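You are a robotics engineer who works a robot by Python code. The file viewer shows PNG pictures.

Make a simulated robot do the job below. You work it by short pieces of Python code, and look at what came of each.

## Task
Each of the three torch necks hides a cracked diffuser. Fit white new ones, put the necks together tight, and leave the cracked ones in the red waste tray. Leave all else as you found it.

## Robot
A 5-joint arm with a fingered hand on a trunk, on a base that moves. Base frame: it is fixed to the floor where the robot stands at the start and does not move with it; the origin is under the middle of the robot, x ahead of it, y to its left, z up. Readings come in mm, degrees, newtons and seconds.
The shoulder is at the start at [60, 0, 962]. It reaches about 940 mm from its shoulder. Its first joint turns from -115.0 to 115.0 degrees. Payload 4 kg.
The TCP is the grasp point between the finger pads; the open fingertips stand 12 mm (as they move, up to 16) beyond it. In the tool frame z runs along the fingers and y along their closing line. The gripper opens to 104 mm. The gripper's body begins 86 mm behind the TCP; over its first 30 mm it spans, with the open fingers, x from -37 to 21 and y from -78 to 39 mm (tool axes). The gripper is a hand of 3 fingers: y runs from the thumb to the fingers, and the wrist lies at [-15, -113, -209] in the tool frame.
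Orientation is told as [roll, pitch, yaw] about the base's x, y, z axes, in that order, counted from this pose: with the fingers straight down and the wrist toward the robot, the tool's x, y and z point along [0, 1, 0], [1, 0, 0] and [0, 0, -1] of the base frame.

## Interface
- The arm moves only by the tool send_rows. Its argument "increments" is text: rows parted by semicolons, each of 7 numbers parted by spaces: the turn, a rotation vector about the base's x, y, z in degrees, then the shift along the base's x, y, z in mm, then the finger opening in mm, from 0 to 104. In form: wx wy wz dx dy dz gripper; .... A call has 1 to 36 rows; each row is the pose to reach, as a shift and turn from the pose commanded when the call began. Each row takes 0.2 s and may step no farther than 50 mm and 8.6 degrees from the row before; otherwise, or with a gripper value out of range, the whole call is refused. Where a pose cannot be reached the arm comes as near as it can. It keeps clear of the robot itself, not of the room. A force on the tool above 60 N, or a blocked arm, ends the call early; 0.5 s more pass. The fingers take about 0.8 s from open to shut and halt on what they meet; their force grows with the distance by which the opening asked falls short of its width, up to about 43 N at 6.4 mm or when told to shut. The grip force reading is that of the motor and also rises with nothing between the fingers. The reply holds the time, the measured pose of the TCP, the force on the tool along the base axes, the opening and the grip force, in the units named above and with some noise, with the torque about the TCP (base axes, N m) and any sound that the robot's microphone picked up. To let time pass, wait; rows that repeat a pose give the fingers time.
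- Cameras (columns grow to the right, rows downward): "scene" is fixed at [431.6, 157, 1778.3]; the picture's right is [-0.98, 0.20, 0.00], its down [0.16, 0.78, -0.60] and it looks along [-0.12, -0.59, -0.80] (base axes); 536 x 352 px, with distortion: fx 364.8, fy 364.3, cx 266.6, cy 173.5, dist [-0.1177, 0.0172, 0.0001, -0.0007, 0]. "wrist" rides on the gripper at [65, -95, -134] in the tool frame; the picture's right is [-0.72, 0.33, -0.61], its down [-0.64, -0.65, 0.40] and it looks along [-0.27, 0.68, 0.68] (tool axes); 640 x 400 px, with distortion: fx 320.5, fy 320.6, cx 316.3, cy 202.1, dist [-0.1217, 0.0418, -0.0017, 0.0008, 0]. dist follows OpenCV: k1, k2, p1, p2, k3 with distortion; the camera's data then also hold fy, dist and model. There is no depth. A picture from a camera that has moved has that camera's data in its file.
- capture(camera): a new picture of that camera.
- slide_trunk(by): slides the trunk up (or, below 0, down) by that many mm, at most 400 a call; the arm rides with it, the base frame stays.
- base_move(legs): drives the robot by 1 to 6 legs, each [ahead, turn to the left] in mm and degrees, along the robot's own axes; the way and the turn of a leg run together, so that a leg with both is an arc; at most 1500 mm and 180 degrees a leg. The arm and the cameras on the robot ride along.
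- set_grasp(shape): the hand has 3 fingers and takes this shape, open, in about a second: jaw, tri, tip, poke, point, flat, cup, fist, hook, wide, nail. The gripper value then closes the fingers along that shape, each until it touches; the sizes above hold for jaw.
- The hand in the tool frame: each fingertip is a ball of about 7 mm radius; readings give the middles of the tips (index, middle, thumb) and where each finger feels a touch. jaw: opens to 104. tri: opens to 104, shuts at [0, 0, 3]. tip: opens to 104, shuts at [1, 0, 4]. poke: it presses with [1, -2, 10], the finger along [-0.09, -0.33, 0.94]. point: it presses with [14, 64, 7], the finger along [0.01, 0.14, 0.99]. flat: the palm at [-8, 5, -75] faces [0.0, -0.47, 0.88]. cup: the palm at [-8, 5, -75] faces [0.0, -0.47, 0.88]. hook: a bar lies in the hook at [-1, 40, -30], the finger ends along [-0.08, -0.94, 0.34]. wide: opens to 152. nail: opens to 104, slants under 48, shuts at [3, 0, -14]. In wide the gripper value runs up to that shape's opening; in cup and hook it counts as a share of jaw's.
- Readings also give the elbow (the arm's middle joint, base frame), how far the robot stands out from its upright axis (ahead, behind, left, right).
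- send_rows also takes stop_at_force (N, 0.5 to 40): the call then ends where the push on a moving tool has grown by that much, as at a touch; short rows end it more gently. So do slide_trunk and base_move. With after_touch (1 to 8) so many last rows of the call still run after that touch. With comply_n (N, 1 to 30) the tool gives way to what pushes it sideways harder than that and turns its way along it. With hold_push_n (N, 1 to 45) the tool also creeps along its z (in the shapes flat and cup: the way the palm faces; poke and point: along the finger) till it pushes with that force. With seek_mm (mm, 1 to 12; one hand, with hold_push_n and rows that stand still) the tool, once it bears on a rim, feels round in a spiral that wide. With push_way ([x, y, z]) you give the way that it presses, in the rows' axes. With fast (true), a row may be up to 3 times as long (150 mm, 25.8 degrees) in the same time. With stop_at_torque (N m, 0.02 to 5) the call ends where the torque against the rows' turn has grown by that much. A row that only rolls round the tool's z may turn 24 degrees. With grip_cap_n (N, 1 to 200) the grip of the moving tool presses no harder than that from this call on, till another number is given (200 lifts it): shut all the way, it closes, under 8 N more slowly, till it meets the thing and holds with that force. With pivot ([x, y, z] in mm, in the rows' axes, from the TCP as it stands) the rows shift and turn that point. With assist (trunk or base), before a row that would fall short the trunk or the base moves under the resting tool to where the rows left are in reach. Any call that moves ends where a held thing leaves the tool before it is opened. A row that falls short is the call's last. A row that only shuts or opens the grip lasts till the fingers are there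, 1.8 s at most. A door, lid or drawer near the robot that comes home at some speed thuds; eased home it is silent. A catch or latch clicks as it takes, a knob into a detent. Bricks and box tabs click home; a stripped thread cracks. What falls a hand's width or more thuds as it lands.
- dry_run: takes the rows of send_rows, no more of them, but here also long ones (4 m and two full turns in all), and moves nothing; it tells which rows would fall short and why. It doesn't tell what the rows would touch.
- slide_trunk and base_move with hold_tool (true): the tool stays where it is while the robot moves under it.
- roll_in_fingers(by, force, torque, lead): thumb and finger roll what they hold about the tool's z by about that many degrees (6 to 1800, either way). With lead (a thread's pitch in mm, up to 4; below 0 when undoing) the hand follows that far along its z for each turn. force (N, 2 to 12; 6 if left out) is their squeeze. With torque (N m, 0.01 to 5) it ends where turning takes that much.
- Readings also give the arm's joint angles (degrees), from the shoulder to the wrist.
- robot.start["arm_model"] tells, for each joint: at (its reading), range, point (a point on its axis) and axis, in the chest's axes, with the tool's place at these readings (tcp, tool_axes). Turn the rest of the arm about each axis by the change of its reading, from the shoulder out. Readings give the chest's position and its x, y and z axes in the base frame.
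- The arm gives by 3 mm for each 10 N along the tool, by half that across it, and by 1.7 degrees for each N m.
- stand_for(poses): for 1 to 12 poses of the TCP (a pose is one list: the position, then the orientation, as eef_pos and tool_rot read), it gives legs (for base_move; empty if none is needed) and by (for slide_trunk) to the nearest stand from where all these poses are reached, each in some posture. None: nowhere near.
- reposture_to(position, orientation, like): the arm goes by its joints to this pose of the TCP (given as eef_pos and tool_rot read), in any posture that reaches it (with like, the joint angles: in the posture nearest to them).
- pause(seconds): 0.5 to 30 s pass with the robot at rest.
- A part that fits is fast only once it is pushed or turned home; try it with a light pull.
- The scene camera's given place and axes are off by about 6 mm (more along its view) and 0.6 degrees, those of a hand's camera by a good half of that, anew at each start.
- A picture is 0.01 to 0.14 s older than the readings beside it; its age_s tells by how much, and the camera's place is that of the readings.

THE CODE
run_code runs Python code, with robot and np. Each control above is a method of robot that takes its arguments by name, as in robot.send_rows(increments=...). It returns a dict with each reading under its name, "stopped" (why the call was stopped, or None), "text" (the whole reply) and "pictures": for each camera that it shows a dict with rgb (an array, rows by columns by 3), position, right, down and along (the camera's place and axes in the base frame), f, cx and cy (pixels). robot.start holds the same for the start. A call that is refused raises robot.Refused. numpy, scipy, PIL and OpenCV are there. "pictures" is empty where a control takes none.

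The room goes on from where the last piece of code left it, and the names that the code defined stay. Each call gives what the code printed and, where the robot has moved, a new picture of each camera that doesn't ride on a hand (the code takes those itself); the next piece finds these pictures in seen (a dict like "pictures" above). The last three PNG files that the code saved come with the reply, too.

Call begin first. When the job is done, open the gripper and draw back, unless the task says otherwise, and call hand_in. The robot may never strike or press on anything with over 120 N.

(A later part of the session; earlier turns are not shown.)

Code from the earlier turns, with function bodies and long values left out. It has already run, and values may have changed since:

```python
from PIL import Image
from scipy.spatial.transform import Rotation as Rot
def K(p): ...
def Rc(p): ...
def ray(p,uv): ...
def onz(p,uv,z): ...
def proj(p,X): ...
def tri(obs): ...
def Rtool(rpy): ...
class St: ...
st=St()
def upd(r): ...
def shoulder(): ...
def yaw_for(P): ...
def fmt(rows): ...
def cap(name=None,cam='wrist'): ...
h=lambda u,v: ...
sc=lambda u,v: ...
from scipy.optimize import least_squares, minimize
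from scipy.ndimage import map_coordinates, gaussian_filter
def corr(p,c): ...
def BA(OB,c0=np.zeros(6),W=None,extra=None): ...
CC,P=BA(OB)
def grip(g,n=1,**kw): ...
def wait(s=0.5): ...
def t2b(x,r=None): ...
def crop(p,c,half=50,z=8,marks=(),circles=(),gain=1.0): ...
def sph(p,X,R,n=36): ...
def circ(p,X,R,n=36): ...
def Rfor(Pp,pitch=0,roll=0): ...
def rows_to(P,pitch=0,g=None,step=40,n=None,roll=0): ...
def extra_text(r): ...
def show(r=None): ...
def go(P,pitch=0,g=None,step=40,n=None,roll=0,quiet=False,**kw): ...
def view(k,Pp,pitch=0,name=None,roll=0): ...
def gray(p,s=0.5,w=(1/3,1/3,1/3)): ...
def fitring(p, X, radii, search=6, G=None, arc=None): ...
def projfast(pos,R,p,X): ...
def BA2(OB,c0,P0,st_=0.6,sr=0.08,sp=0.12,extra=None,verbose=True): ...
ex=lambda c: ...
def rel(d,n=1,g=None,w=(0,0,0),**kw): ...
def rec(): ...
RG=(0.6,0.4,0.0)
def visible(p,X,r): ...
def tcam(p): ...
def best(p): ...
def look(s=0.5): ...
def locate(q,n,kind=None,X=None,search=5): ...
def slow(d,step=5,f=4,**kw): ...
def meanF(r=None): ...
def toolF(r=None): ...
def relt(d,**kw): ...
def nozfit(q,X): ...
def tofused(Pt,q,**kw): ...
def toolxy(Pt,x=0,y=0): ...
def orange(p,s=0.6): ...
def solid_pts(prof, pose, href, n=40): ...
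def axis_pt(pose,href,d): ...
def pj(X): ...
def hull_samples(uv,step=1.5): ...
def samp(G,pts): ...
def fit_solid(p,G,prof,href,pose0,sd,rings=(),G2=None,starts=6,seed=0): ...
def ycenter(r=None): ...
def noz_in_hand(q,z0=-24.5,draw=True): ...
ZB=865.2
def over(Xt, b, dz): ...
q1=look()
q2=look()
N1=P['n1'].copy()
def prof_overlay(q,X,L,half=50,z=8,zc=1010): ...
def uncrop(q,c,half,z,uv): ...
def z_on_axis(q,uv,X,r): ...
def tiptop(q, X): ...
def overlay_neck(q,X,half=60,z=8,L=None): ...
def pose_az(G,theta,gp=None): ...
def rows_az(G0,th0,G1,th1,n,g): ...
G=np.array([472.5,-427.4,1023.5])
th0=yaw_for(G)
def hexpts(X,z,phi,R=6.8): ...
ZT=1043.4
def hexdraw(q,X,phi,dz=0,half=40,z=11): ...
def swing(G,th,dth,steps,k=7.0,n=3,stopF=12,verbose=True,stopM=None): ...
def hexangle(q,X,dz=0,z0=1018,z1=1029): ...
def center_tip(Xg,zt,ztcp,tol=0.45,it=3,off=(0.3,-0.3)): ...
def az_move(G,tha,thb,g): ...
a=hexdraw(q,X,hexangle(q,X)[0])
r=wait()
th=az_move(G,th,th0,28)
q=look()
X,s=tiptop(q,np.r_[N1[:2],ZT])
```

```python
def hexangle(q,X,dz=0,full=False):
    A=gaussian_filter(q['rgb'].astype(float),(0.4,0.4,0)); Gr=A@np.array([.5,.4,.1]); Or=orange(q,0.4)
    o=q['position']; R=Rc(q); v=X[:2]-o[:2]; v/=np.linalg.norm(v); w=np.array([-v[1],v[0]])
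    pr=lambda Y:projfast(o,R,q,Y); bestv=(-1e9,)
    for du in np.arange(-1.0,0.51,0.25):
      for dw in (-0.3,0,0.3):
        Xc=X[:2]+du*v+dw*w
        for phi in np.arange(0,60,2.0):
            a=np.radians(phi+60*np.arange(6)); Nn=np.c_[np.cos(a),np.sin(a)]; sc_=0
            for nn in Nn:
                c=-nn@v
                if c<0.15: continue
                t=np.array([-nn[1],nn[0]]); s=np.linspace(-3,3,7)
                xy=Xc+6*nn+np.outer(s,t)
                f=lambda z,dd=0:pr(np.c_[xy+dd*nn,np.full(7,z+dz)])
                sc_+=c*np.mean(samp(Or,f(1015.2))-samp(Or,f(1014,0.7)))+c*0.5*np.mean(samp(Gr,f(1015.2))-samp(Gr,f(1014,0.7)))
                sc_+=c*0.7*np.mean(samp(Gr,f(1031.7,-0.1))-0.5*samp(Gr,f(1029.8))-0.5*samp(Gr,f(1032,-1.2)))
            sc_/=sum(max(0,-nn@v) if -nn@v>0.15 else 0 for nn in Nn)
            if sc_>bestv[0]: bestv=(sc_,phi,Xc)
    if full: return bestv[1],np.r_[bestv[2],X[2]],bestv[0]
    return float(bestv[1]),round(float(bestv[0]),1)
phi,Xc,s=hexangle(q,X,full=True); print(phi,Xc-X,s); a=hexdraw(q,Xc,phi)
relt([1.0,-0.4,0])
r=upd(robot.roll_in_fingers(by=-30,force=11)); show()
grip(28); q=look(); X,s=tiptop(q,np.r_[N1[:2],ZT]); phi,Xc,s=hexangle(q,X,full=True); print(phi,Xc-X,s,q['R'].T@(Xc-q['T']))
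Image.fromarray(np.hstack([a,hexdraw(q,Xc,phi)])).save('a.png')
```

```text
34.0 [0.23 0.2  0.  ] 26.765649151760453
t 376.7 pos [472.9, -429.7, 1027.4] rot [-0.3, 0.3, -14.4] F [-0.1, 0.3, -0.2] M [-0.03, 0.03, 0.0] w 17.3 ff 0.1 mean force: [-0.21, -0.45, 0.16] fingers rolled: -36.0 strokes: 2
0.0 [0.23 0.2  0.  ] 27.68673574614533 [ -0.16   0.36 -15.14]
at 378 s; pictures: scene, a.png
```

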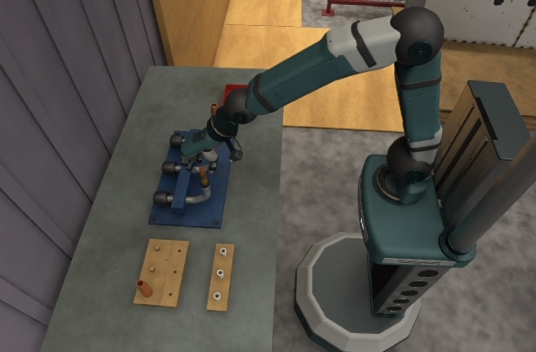

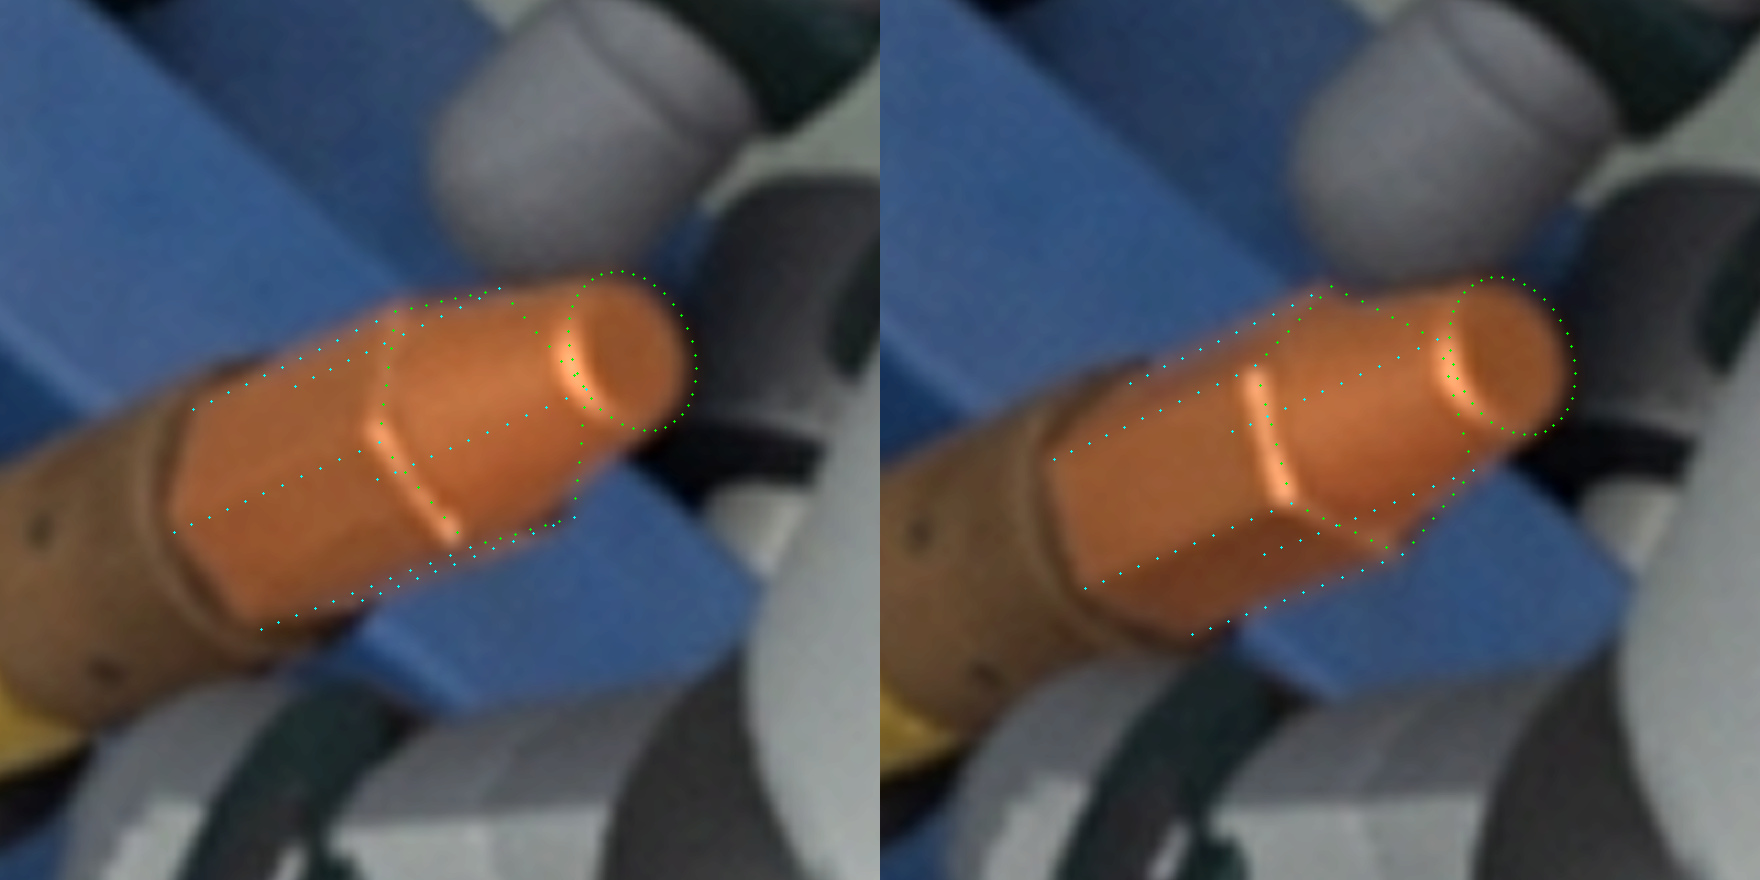

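```python
def tipstate(zt=None,pr=True):
    zt=ZT if zt is None else zt
    q=look(); X,s=tiptop(q,np.r_[N1[:2],zt]); phi,Xc,s2=hexangle(q,X,dz=zt-ZT,full=True)
    if pr: print('phi',phi,'score',round(s,1),round(s2,1),'in tool',q['R'].T@(Xc-q['T']),'X',Xc)
    return q,Xc,phi
ims=[]
for by,f in ((-15,11),(-15,11),(-15,11),(-15,6)):
    r=upd(robot.roll_in_fingers(by=by,force=f)); show(); print(r['fingertips'])
    q,Xc,phi=tipstate(); ims.append(hexdraw(q,Xc,phi,z=6))
Image.fromarray(np.hstack(ims)).save('a.png')
```

```text
t 385.4 pos [472.9, -429.7, 1027.4] rot [-0.3, 0.3, -14.4] F [-0.1, -0.3, -0.4] M [0.01, -0.01, -0.01] w 14.9 ff 0.1 mean force: [1.49, -0.47, 0.15] fingers rolled: -20.0 strokes: 2
[[1.0, 14.8, 5.2], [-7.6, -3.3, -50.7], [0.9, -17.3, 1.6]]
phi 48.0 score 4.1 26.1 in tool [ -0.13   0.33 -15.14] X [ 473.79 -429.55 1043.4 ]
t 393.2 pos [472.9, -429.7, 1027.4] rot [-0.3, 0.3, -14.4] F [0.8, -0.5, 0.6] M [-0.01, 0.03, 0.01] w 20.5 ff 0.1 mean force: [-0.2, -0.1, 0.01] fingers rolled: -14.0 strokes: 2
[[0.6, 15.5, 3.6], [-8.0, -3.0, -51.8], [0.0, -16.4, 1.6]]
phi 54.0 score 4.1 24.9 in tool [ -0.15   0.35 -15.14] X [ 473.79 -429.57 1043.4 ]
t 400.7 pos [472.9, -429.8, 1027.5] rot [-0.3, 0.3, -14.4] F [-0.7, -0.2, 0.5] M [0.04, -0.01, 0.01] w 14.1 ff 0.0 mean force: [-0.35, -0.16, 0.18] fingers rolled: -20.0 strokes: 2
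[[0.8, 15.2, 4.8], [-9.8, -2.3, -49.0], [-0.3, -17.9, 3.0]]
phi 0.0 score 4.0 25.5 in tool [ -0.12   0.36 -15.14] X [ 473.86 -429.54 1043.4 ]
t 410.1 pos [472.9, -429.7, 1027.4] rot [-0.3, 0.3, -14.4] F [-0.5, -0.6, 0.1] M [0.01, -0.02, 0.0] w 16.2 ff 0.1 mean force: [-0.25, -0.3, 0.06] fingers rolled: -18.0 strokes: 3
[[1.3, 14.4, 3.3], [-8.0, -3.0, -51.1], [0.3, -17.2, 3.3]]
phi 56.0 score 4.1 23.2 in tool [ -0.12   0.36 -15.14] X [ 473.81 -429.55 1043.4 ]
at 411 s; pictures: scene, a.png
```

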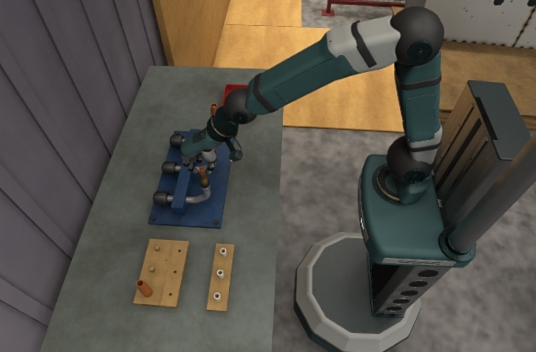

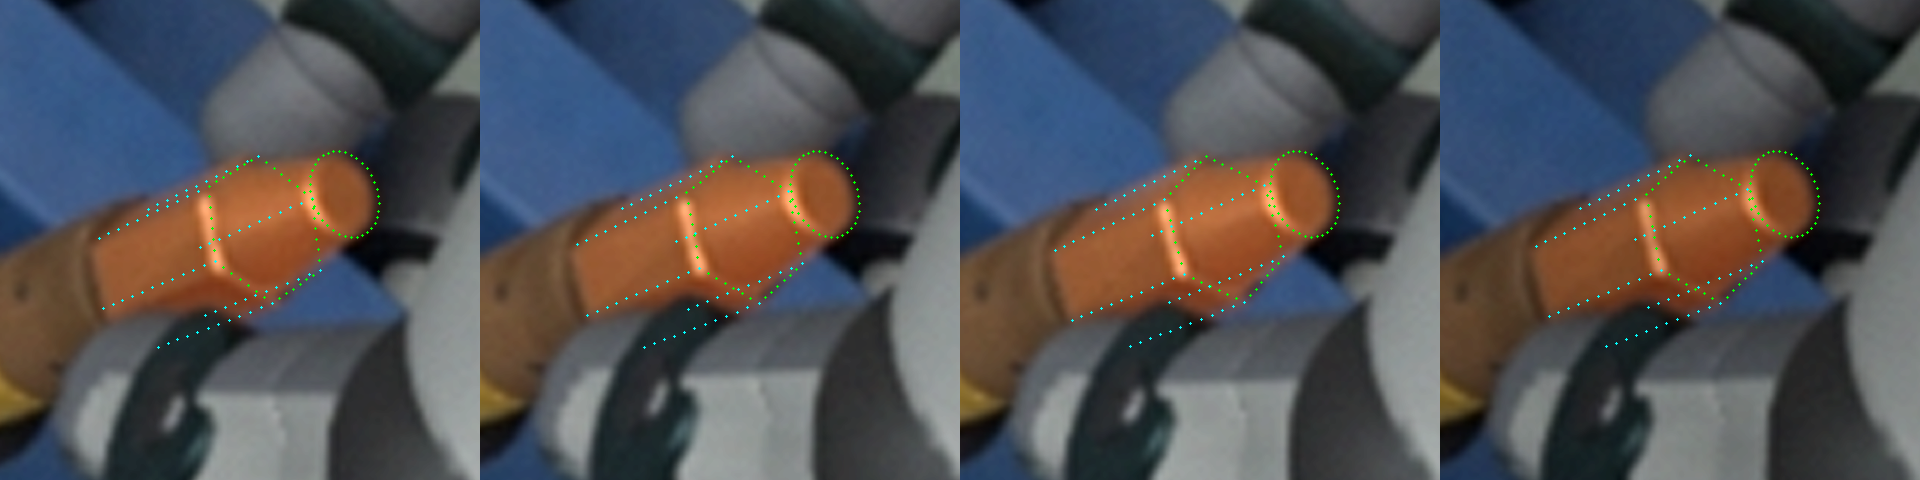

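```python
grip(24); rel([0,0,15.3],n=3); q,Xc,phi=tipstate(); print(q['T'])
e=q['R'].T@(Xc-q['T'])
if np.hypot(e[0],e[1]+0.3)>0.6: relt([e[0],e[1]+0.3,0]); q,Xc,phi=tipstate()
ims=[hexdraw(q,Xc,phi,z=6)]
for by,f in ((-20,5),(-20,5),(-40,5)):
    r=upd(robot.roll_in_fingers(by=by,force=f)); show(); print(r['fingertips'])
    q,Xc,phi=tipstate(); ims.append(hexdraw(q,Xc,phi,z=6))
Image.fromarray(np.hstack(ims)).save('a.png')
```

```text
phi 0.0 score 4.9 25.8 in tool [ 0.76  0.06 -1.5 ] X [ 472.9  -428.63 1043.4 ]
[ 472.64 -429.37 1041.91]
phi 0.0 score 4.9 25.5 in tool [ 0.74  0.08 -1.45] X [ 472.86 -428.66 1043.4 ]
t 423.1 pos [474.0, -428.2, 1042.5] rot [-0.3, 0.3, -14.4] F [0.8, -0.7, 0.5] M [-0.01, 0.01, 0.05] w 11.8 ff 0.1 mean force: [-1.17, 0.19, 0.98] fingers rolled: -17.0 strokes: 3
[[1.4, 12.9, 3.6], [-10.0, -2.6, -49.1], [1.4, -15.1, 3.3]]
phi 4.0 score 4.2 17.2 in tool [ 0.32  0.   -1.45] X [ 474.19 -428.51 1043.4 ]
t 430.6 pos [474.0, -428.2, 1042.5] rot [-0.3, 0.3, -14.4] F [0.4, -0.3, -0.2] M [0.01, -0.02, 0.03] w 10.3 ff 0.1 mean force: [-0.08, -0.15, 0.61] fingers rolled: -12.0 strokes: 2 stopped: it turns too hard, or the strokes slip, at about 0.02 N m
[[3.0, 12.5, 5.3], [-9.0, -3.7, -49.1], [-0.4, -15.9, 3.3]]
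phi 6.0 score 4.2 18.5 in tool [ 0.36 -0.01 -1.49] X [ 474.19 -428.47 1043.4 ]
t 438.1 pos [474.0, -428.1, 1042.5] rot [-0.3, 0.3, -14.4] F [-0.1, 0.3, 0.4] M [0.0, 0.01, 0.01] w 7.9 ff 0.1 mean force: [0.18, 0.09, 0.62] fingers rolled: -26.0 strokes: 2 stopped: it turns too hard, or the strokes slip, at about 0.02 N m
[[3.0, 13.3, 5.0], [-7.8, -3.1, -49.0], [-2.9, -15.0, 4.5]]
phi 34.0 score 4.3 17.1 in tool [ 0.28  0.02 -1.44] X [ 474.2  -428.56 1043.4 ]
at 439 s; pictures: scene, a.png
```

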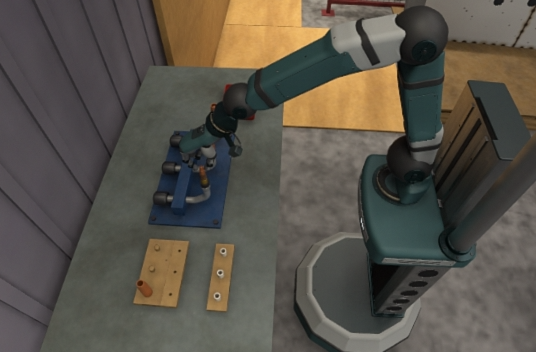

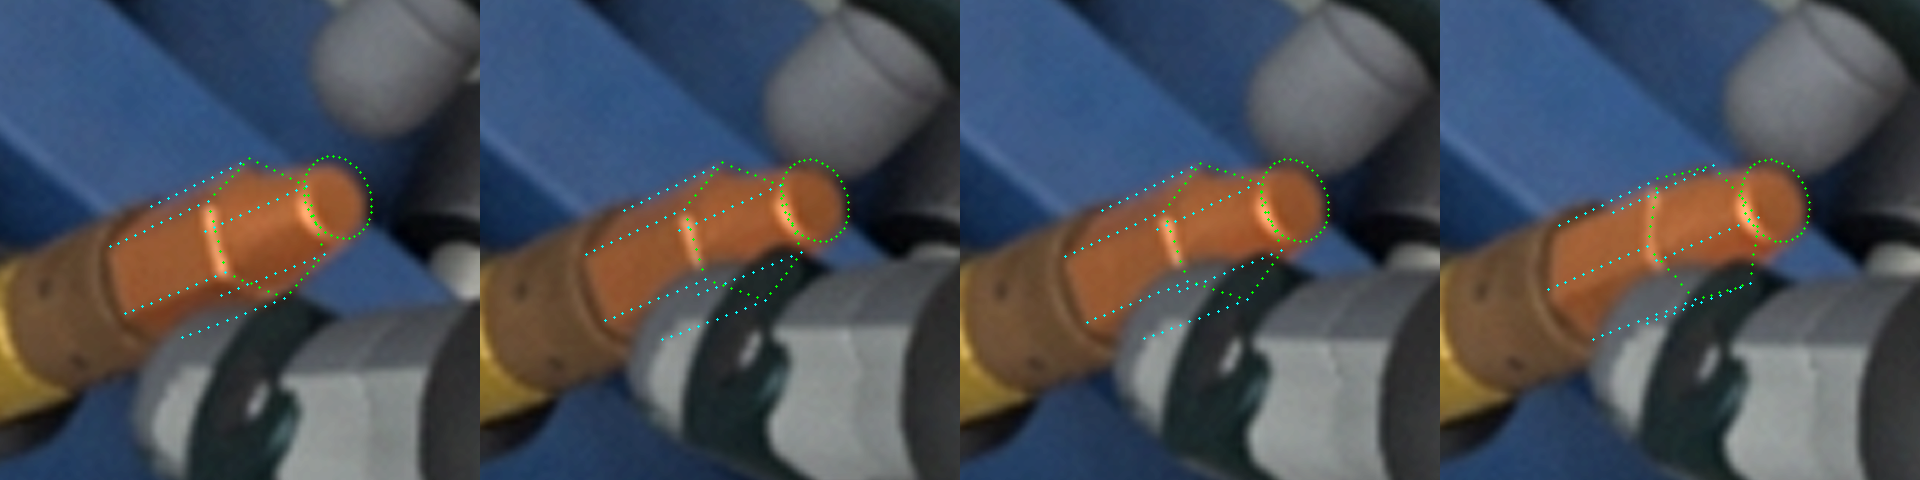

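```python
def dif_top(q,X):
    # height of the diffuser's lower edge (brown on brass) seen on the near side, as a reference
    A=gaussian_filter(q['rgb'].astype(float),(0.4,0.4,0)); Y=(A[...,1]-A[...,2])/(A.sum(2)+30)*200
    o=q['position']; a0=np.arctan2(o[1]-X[1],o[0]-X[0]); t=a0+np.linspace(-1.1,0.3,15); zs=np.arange(991,1001,0.1); v=[]
    for z in zs:
        f=lambda zz:samp(Y,projfast(o,Rc(q),q,np.c_[X[0]+8*np.cos(t),X[1]+8*np.sin(t),np.full(15,zz)])).mean()
        v.append(f(z-0.8)-f(z+0.8))
    return zs[int(np.argmax(v))]
def rise(q):
    X,s=tiptop(q,np.r_[N1[:2],ZT]); return round(dif_top(q,X),2),X
grip(24); q=look(); print(rise(q)); a=hexdraw(q,Xc,phi,z=9,half=45)
r=upd(robot.roll_in_fingers(by=-360,force=9)); show(); print(r['fingertips'])
grip(24); q,Xc,phi=tipstate(); print(rise(q))
Image.fromarray(np.hstack([a,hexdraw(q,Xc,phi,z=9,half=45)])).save('a.png')
```

```text
(np.float64(991.9), array([ 473.88, -428.56, 1043.4 ]))
t 455.1 pos [474.0, -428.1, 1042.5] rot [-0.3, 0.3, -14.4] F [0.1, 0.2, -0.3] M [0.01, 0.0, -0.02] w 11.5 ff 0.2 mean force: [0.71, -0.3, 0.32] fingers rolled: -225.0 strokes: 6 stopped: it turns too hard, or the strokes slip, at about 0.02 N m
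[[4.0, 12.0, 3.6], [-8.3, -2.6, -50.9], [-3.9, -13.9, 2.0]]
phi 22.0 score 4.9 24.3 in tool [-0.21  0.77 -1.45] X [ 474.79 -429.22 1043.4 ]
(np.float64(994.6), array([ 474.4 , -429.22, 1043.4 ]))
at 456 s; pictures: scene, a.png
```

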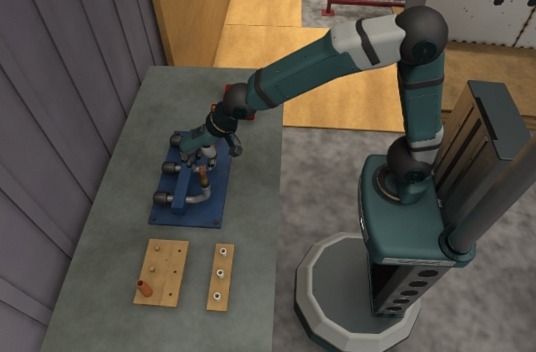

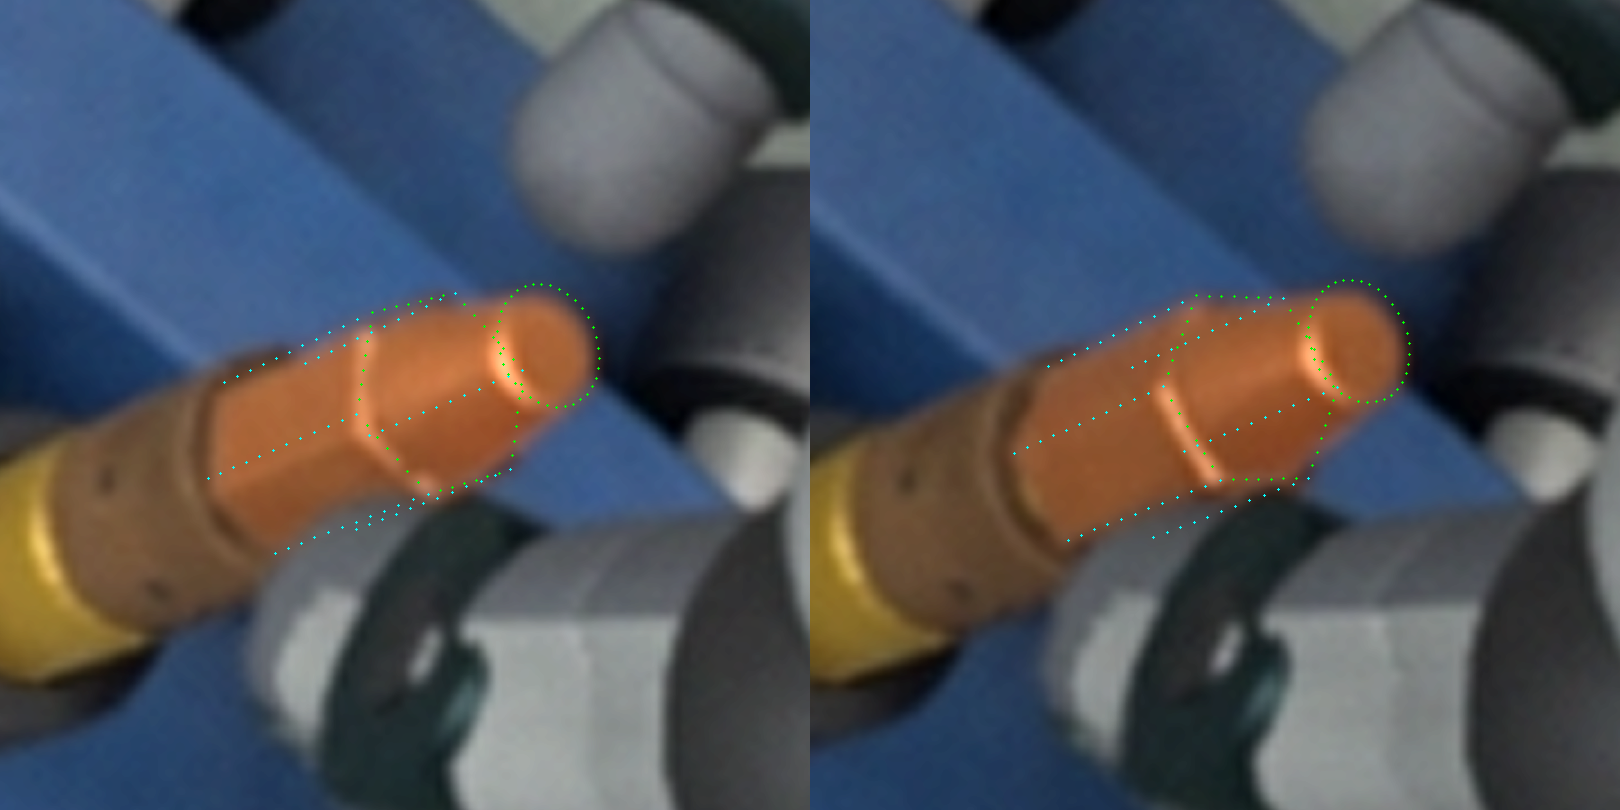

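```python
def seat_fit(q,X):
    # axis of the neck from the near edge of brass seat and collar, which do not move
    A=gaussian_filter(q['rgb'].astype(float),(0.5,0.5,0)); Y=(A[...,1]-A[...,2])/(A.sum(2)+30)*200
    o=q['position']; a0=np.arctan2(o[1]-X[1],o[0]-X[0]); arc=a0+np.linspace(-1.75,1.75,40)
    uv,s=fitring(q,np.r_[X[:2],979.5],[(8.9,-1)],search=4,G=Y,arc=arc); return onz(q,uv,979.5),s
def tipz(q,Xa,zg):
    X,s=tiptop(q,np.r_[Xa[:2],zg]); uv=proj(q,X); z,lat=z_on_axis(q,uv,Xa,0); return z,float(lat),s
def state(zg):
    q=look(); Xa,s=seat_fit(q,N1); z,lat,s2=tipz(q,Xa,zg)
    e=q['R'].T@(Xa-q['T']); print('axis',Xa[:2],'in tool',e[:2],'tip z',round(z,2),'lat',round(lat,2),'scores',round(s,1),round(s2,1),'TCP z',round(q['T'][2],1))
    return q,Xa,z
import warnings; warnings.filterwarnings('ignore')
for nm,qq in (('q1',q1),('q2',q2)):
    Xa,s=seat_fit(qq,N1); print(nm,Xa,s,tipz(qq,Xa,ZT))
q,Xa,zt=state(ZT+1)
def pulltest(f=6,d=2.0):
    grip(0,grip_cap_n=f); wait(); F0=meanF()[2]; rel([0,0,d]); wait(); F1=meanF()[2]; print('pull',round(F0,2),round(F1,2),st.r['grip_width'],extra_text(st.r)[2:]); return F1-F0
r=upd(robot.roll_in_fingers(by=-200,force=9)); show()
grip(24); q,Xa,zt=state(zt+0.7)
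Image.fromarray(crop(q,proj(q,np.r_[Xa[:2],1015]),half=55,z=8,gain=1.8,circles=[(circ(q,Xa,8.9),(0,255,0)),(circ(q,np.r_[Xa[:2],zt],3.8),(0,255,0))])).save('a.png')
```

```text
q1 [ 472.07 -427.32  979.5 ] 2.8324916583161537 (np.float64(1044.2733219797021), 0.17872596316810646, np.float64(4.86324904605887))
q2 [ 472.14 -427.05  979.5 ] 2.8308705547281585 (np.float64(1043.0604062874488), -0.23164780661921647, np.float64(3.604983891655862))
axis [ 472.9  -427.47] in tool [ 1.34 -1.17] tip z 1046.14 lat -0.02 scores 2.9 4.9 TCP z 1042.0
t 473.8 pos [474.0, -428.2, 1042.4] rot [-0.3, 0.3, -14.4] F [0.0, 1.0, -0.1] M [-0.02, 0.0, -0.01] w 11.2 ff 0.1 mean force: [0.13, -0.45, 1.38] fingers rolled: -200.0 strokes: 7
axis [ 472.86 -427.48] in tool [ 1.32 -1.2 ] tip z 1046.94 lat -0.05 scores 2.9 4.8 TCP z 1041.9
at 480 s; pictures: scene, a.png
```

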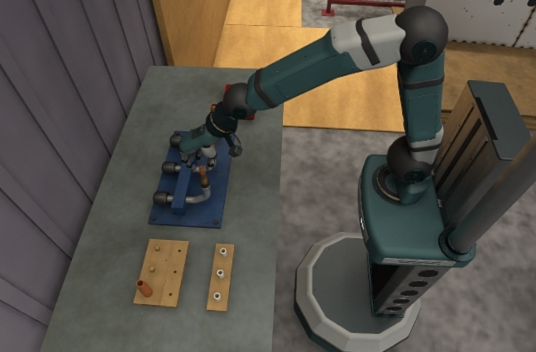

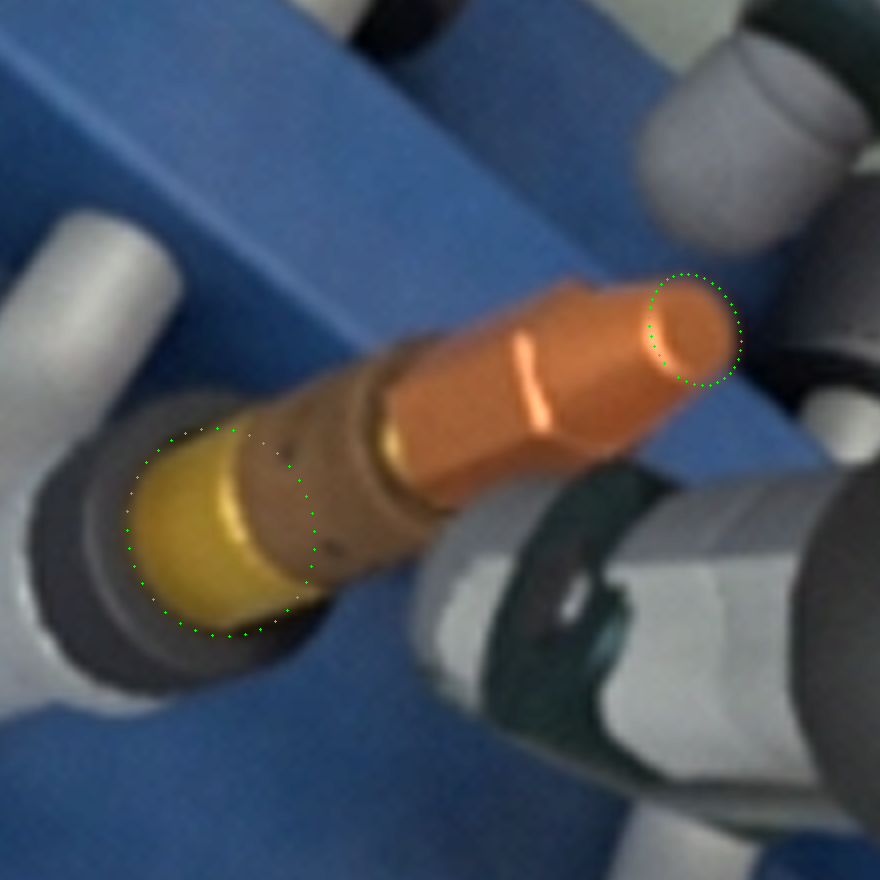

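```python
dF=pulltest(6,2.0)
if dF<-1.5:
    r=upd(robot.roll_in_fingers(by=-200,force=9)); show()
    grip(24)
q,Xa,zt=state(zt+0.7)
def neckpic(q,Xa,zt): return crop(q,proj(q,np.r_[Xa[:2],1018]),half=55,z=8,gain=1.8,circles=[(circ(q,Xa,8.9),(0,255,0)),(circ(q,np.r_[Xa[:2],zt],3.8),(0,255,0))])
Image.fromarray(neckpic(q,Xa,zt)).save('a.png')
```

```text
pull 1.0 -1.29 5.8 []
t 495.2 pos [474.5, -428.7, 1043.9] rot [-0.3, 0.3, -14.4] F [-0.1, 1.0, 0.0] M [-0.03, -0.03, -0.02] w 15.1 ff 0.0 fingers rolled: -181.0 strokes: 6 stopped: it turns too hard, or the strokes slip, at about 0.02 N m
axis [ 472.69 -428.12] in tool [ 1.15 -1.26] tip z 1047.67 lat 0.06 scores 2.9 4.8 TCP z 1044.5
at 496 s; pictures: scene, a.png
```

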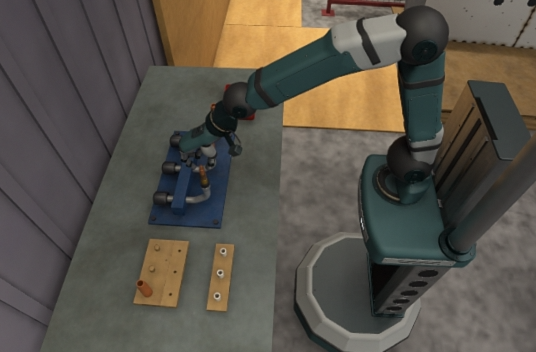

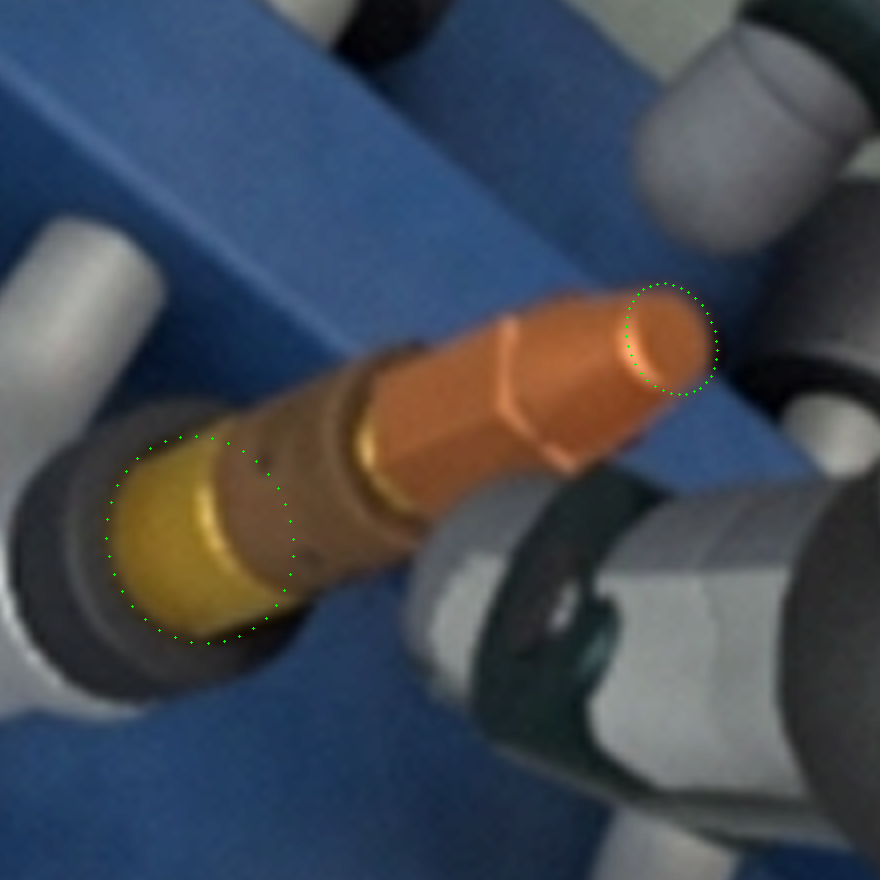

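```python
free=False
for i in range(3):
    dF=pulltest(6,2.0)
    if dF>-1.3: free=True; break
    rel([0,0,-1.3])
    r=upd(robot.roll_in_fingers(by=-180,force=9)); show()
    grip(24); z0=zt; q,Xa,zt=state(zt+0.7)
    if zt-z0<0.25: break
print('free',free)
q,Xa,zt=state(zt)
Image.fromarray(neckpic(q,Xa,zt)).save('a.png')
```

```text
pull 1.21 -2.72 3.7 []
t 512.5 pos [473.2, -428.1, 1044.3] rot [-0.2, 0.3, -14.4] F [0.1, -1.0, 0.2] M [0.02, 0.03, 0.03] w 12.1 ff 0.1 fingers rolled: -168.0 strokes: 6 stopped: it turns too hard, or the strokes slip, at about 0.02 N m
axis [ 472.38 -427.27] in tool [ 1.37 -1.62] tip z 1048.02 lat -0.03 scores 2.9 4.8 TCP z 1044.8
pull 0.74 -1.12 3.0 []
t 533.5 pos [472.8, -428.0, 1045.2] rot [-0.2, 0.3, -14.4] F [0.5, -0.4, 0.0] M [0.0, 0.03, -0.02] w 9.9 ff 0.0 fingers rolled: -183.0 strokes: 8
axis [ 472.65 -427.54] in tool [ 0.5  -0.86] tip z 1048.61 lat -0.13 scores 2.9 4.8 TCP z 1044.7
pull -0.25 -2.07 7.8 []
t 550.9 pos [473.6, -427.9, 1046.1] rot [-0.2, 0.3, -14.4] F [-0.1, -0.8, -0.4] M [-0.01, -0.01, 0.01] w 16.7 ff 0.1 fingers rolled: -184.0 strokes: 6
axis [ 472.8  -427.63] in tool [ 0.04 -1.01] tip z 1048.71 lat -0.3 scores 2.9 4.8 TCP z 1045.4
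free False
axis [ 472.8  -427.62] in tool [ 0.06 -1.02] tip z 1048.63 lat -0.3 scores 2.9 4.9 TCP z 1045.3
at 553 s; pictures: scene, a.png
```

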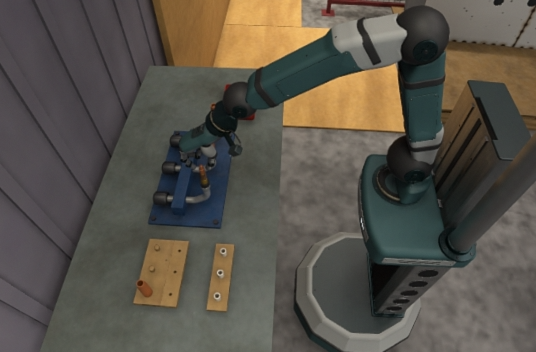

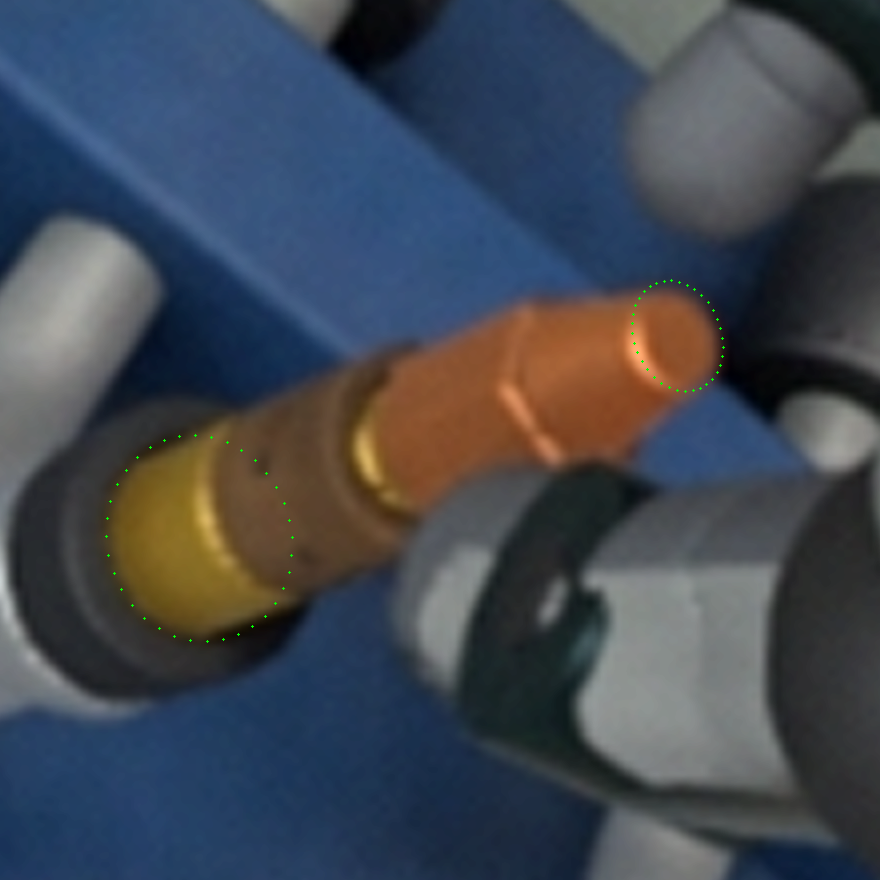

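```python
grip(26); slow([0,0,-13.8],step=4); q,Xa,zt=state(zt)
X,s=tiptop(q,np.r_[Xa[:2],1047.5]); print(q['R'].T@(X-q['T']))
grip(0,grip_cap_n=7); wait(); show(); print(st.r['fingertips'],toolF())
r=slow([0,0,3],step=1,f=3); wait(); show()
q=look()
Image.fromarray(neckpic(q,Xa,zt)).save('a.png')
```

```text
axis [ 471.59 -427.23] in tool [ 1.79 -1.48] tip z 1048.6 lat -0.6 scores 2.9 3.8 TCP z 1031.3
[  0.36  -1.36 -16.18]
t 556.6 pos [473.0, -428.5, 1031.7] rot [-0.2, 0.3, -14.4] F [0.4, 0.2, 1.2] M [-0.02, -0.04, -0.03] w 10.8 ff 3.2 mean force: [0.51, 0.16, 0.13] touch: [[2.7, 4.4, 3.6], -, [-1.0, -8.0, 3.1]]
[[1.4, 9.5, 4.1], [-9.6, -3.1, -52.0], [-0.2, -14.3, 2.6]] [ 0.28  0.45 -0.13]
t 558.2 pos [472.9, -429.9, 1034.5] rot [-0.2, 0.3, -14.4] F [0.0, -0.7, -0.8] M [-0.02, 0.0, 0.01] w 7.5 ff 3.4 mean force: [-0.05, 0.25, -0.24] touch: [[0.1, 5.2, 4.4], -, [-1.1, -6.6, 3.0]]
at 559 s; pictures: scene, a.png
```

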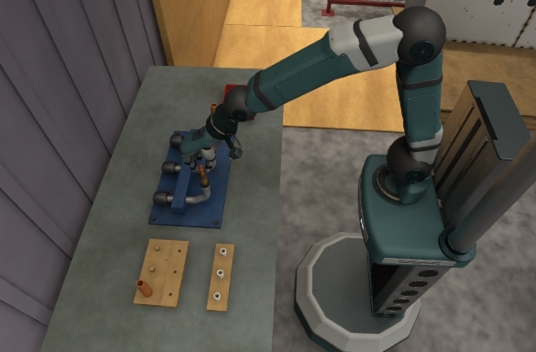

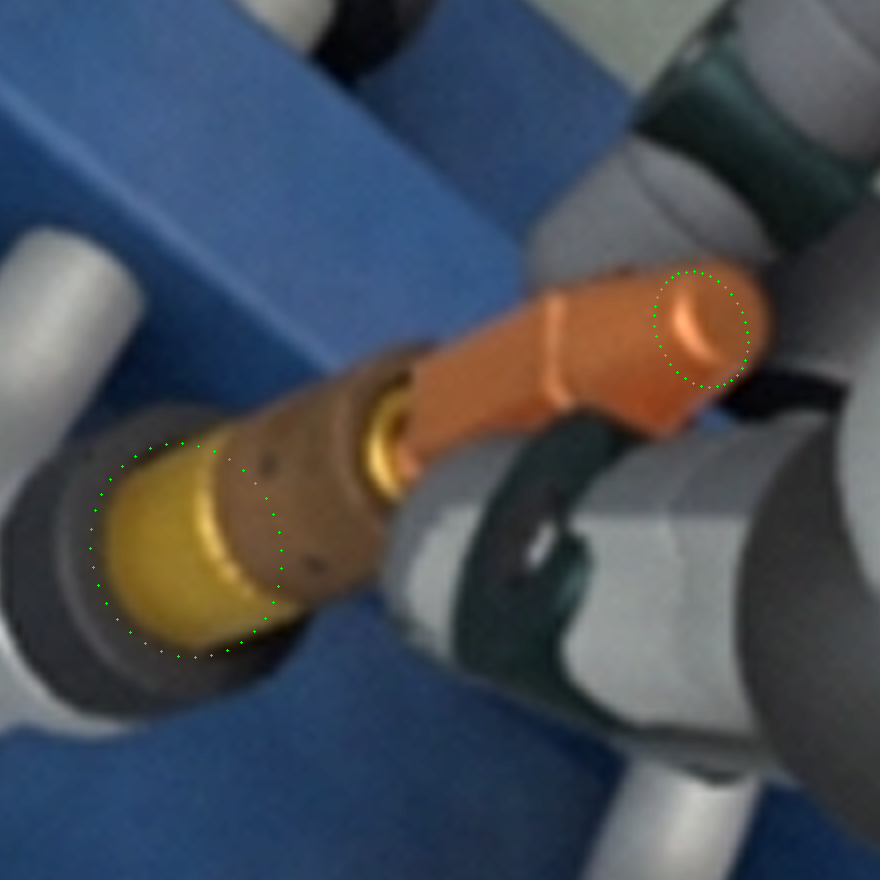

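```python
grip(0,n=5,grip_cap_n=9); wait(); show(); print(st.r['fingertips'])
r=slow([0,0,26],step=3,f=3); q=look(); show(); print(st.r['fingertips'],q['T'])
Image.fromarray(crop(q,proj(q,q['T']-[0,0,20]),half=55,z=9,gain=1.8)).save('a.png')
```

```text
t 560.3 pos [472.9, -429.9, 1034.5] rot [-0.2, 0.3, -14.4] F [0.1, -0.5, -0.9] M [0.02, 0.01, -0.02] w 6.8 ff 4.1 mean force: [0.3, 0.18, -0.14] touch: [[1.8, 3.9, 4.3], -, [-0.7, -7.9, 3.7]]
[[0.7, 9.5, 4.2], [-8.3, -2.3, -55.6], [-0.2, -14.3, 2.6]]
t 563.1 pos [473.2, -428.7, 1061.1] rot [-0.2, 0.3, -14.4] F [-0.2, -0.1, -0.6] M [0.02, 0.01, 0.01] w 6.8 ff 4.4 mean force: [-0.08, 0.12, 0.13] touch: [[1.4, 3.8, 4.6], -, [0.2, -7.6, 3.1]]
[[0.7, 9.5, 4.2], [-8.3, -2.3, -55.6], [-0.2, -14.3, 2.6]] [ 472.94 -429.17 1061.56]
at 563 s; pictures: scene, a.png
```

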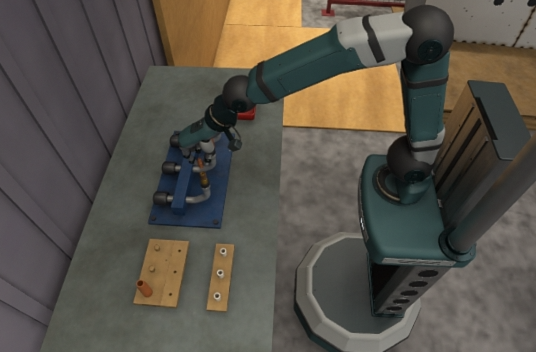

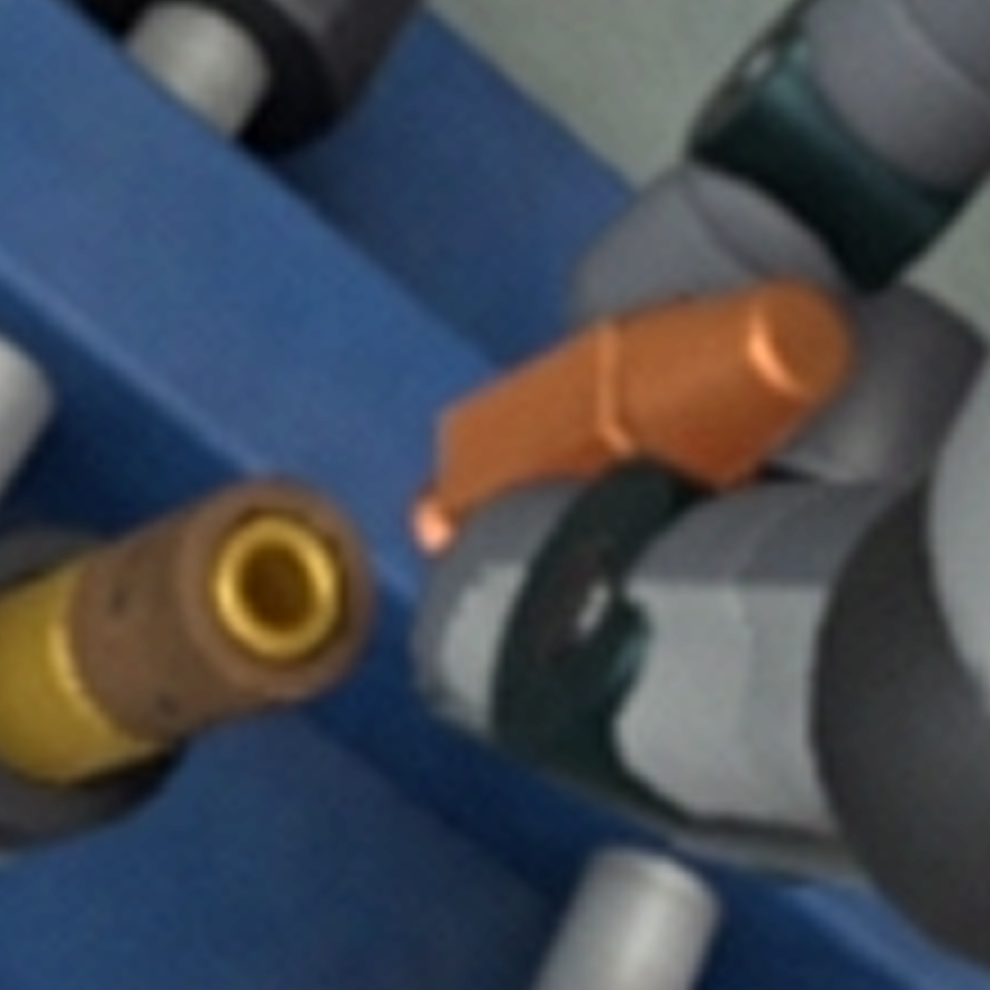

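```python
def tip_pts(pose,phi,href=20):
    R=Rot.from_rotvec(np.radians([pose[3],pose[4],0])).as_matrix()
    t=np.linspace(0,2*np.pi,30,endpoint=False); a=np.radians(phi+60*np.arange(6))
    ring=lambda d,r,tt:np.c_[r*np.cos(tt),r*np.sin(tt),np.full(len(tt),d-href)]@R.T+pose[:3]
    return dict(top=ring(0.4,3.6,t),cone=ring(12,5.5,t),h0=ring(12,6.8,a),h1=ring(30,6.8,a),stub=ring(30+LST-0.5,2.9,t),stub0=ring(30,3,t))
LST=8
def tip_in_hand(q,pose0,sd=(0.7,0.4,0.8,2,4),phi0=0,use_stub=False):
    G=orange(q,0.5); Gr=gray(q,0.4,RG); x0=np.r_[pose0,phi0].astype(float); sd=np.r_[sd,12.]
    def score(x,dr):
        D=tip_pts(x[:5],x[5]); v=0
        for ks in (('top','cone'),('h0','h1'))+((('stub','stub0'),) if use_stub else ()):
            pts,nr=hull_samples(pj(np.concatenate([D[k] for k in ks])))
            e=samp(G,pts-nr*dr)-samp(G,pts+nr*dr); v+=np.sum(np.sqrt(np.maximum(e-3,0)+1)-1)*(0.3 if ks[0]=='stub' else 1)
        return -v+2*np.sum(((x-x0)/sd)**2)
    rng=np.random.default_rng(0); out=[]
    for i in range(4):
        x=x0+(rng.normal(size=6)*sd*0.6 if i else 0)
        for dr in (2.0,0.9):
            s=minimize(score,x,args=(dr,),method='Nelder-Mead',options=dict(xatol=0.02,fatol=0.02,maxfev=600,initial_simplex=x+np.vstack([np.zeros(6),np.diag(sd*0.6)]))); x=s.x
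        out.append((s.fun,x))
    out.sort(key=lambda a:a[0]); x=out[0][1]; D=tip_pts(x[:5],x[5])
    cs=[(pj(D['top']),(0,255,0)),(pj(D['stub']),(0,255,255))]
    for k in ('h0','h1'):
        cs+=[(pj(np.linspace(D[k][i],D[k][(i+1)%6],7)),(0,255,0)) for i in range(6)]
    cs+=[(pj(np.linspace(D['h0'][i],D['h1'][i],9)),(255,255,0)) for i in range(6)]
    im=crop(q,pj([0,0,3])[0],half=38,z=12,gain=1.8,circles=cs)
    print('pose',x,'scores',[round(o[0]) for o in out],'top',axis_pt(x[:5],20,0),'stub end',axis_pt(x[:5],20,30+LST))
    return x,im
xt,im=tip_in_hand(q,[0.4,-2.0,3.8,0,0]); Image.fromarray(im).save('a.png')
```

```text
pose [ 1.79 -1.55  3.58  1.44 -0.37  6.29] scores [-1012, -1012, -1012, -1011] top [  1.92  -1.05 -16.42] stub end [ 1.68 -2.   21.57]
at 563 s; pictures: a.png
```

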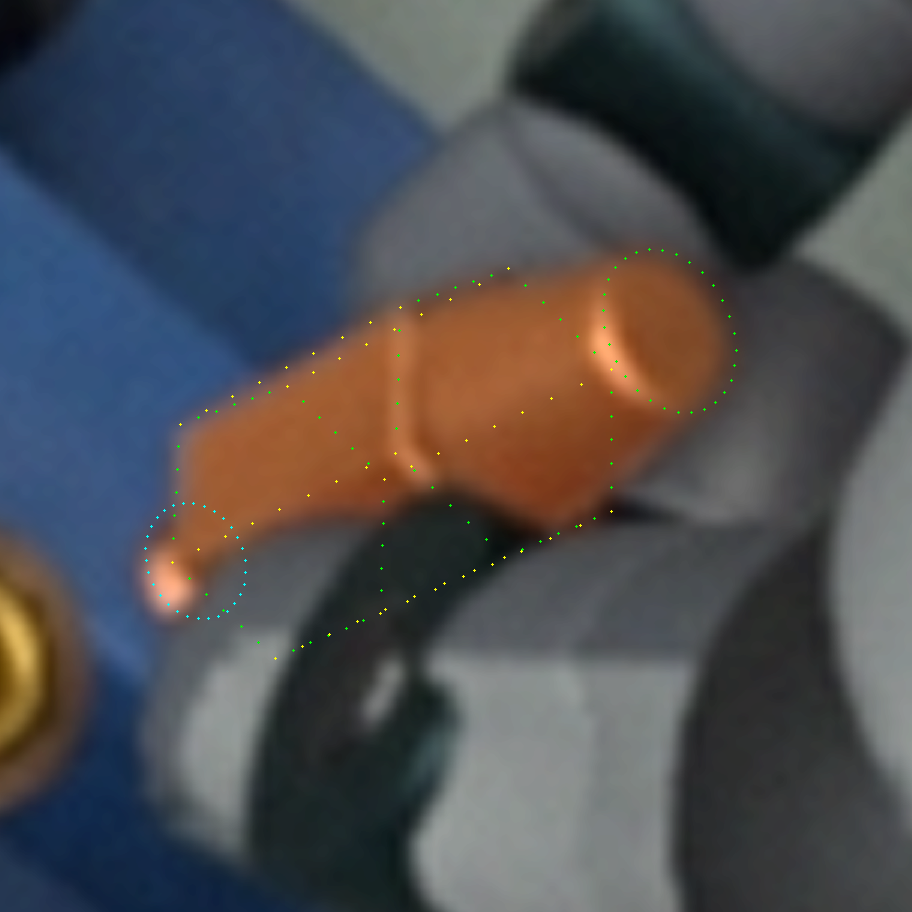

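```python
stub=axis_pt(xt[:5],20,30+LST)+[0,-0.3,0]
H=np.r_[P['h1'][:2],ZB]
rel([0,0,25],n=2); T1=over(H,stub,14)
go([T1[0],T1[1],1085],step=30); go(T1,step=25)
def align(Xg,kind,b,dz,tol=0.4,it=4,fn=None):
    for i in range(it+1):
        q=look(); X,s=(fn(q,Xg) if fn else locate(q,kind,X=Xg,search=4)); B=q['T']+q['R']@b; e=X-B
        print('target-part',e,'score',round(s,1),'X-Xg',X-Xg)
        if i==it or (np.hypot(e[0],e[1])<tol and abs(-e[2]-dz)<2): break
        tofused(q['T']+[e[0],e[1],(e[2]+dz) if abs(e[2]+dz)>1.5 else 0],q,step=6)
    return q,X,e
q,X,e=align(H,'h',stub,14,it=2)
xt,im=tip_in_hand(q,xt[:5],phi0=xt[5])
Image.fromarray(crop(q,proj(q,H+[0,0,20]),half=50,z=9,gain=1.5,circles=[(circ(q,X,3.65),(0,255,0))])).save('a.png')
```

```text
t 565.6 pos [570.7, -301.2, 1082.7] rot [0.0, 0.2, -0.5] F [-0.6, -0.6, -0.8] M [0.01, 0.01, -0.02] w 6.8 ff 3.9 touch: [[1.1, 4.0, 3.1], -, [0.2, -8.0, 2.9]]
t 567.7 pos [573.9, -298.2, 902.2] rot [0.0, -0.3, -0.3] F [0.7, -0.3, 0.8] M [-0.03, 0.03, 0.05] w 6.8 ff 3.8 touch: [[2.2, 4.0, 3.5], -, [0.1, -8.8, 2.7]]
target-part [ -2.57  -1.98 -14.95] score 4.2 X-Xg [-0.4 -0.2  0. ]
target-part [  0.27   0.16 -15.19] score 4.2 X-Xg [0.12 0.34 0.  ]
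pose [ 1.72 -1.32  3.61  0.9  -2.3   4.27] scores [-769, -769, -769, -768] top [  2.52  -1.   -16.37] stub end [ 0.99 -1.6  21.59]
at 569 s; pictures: scene, a.png
```

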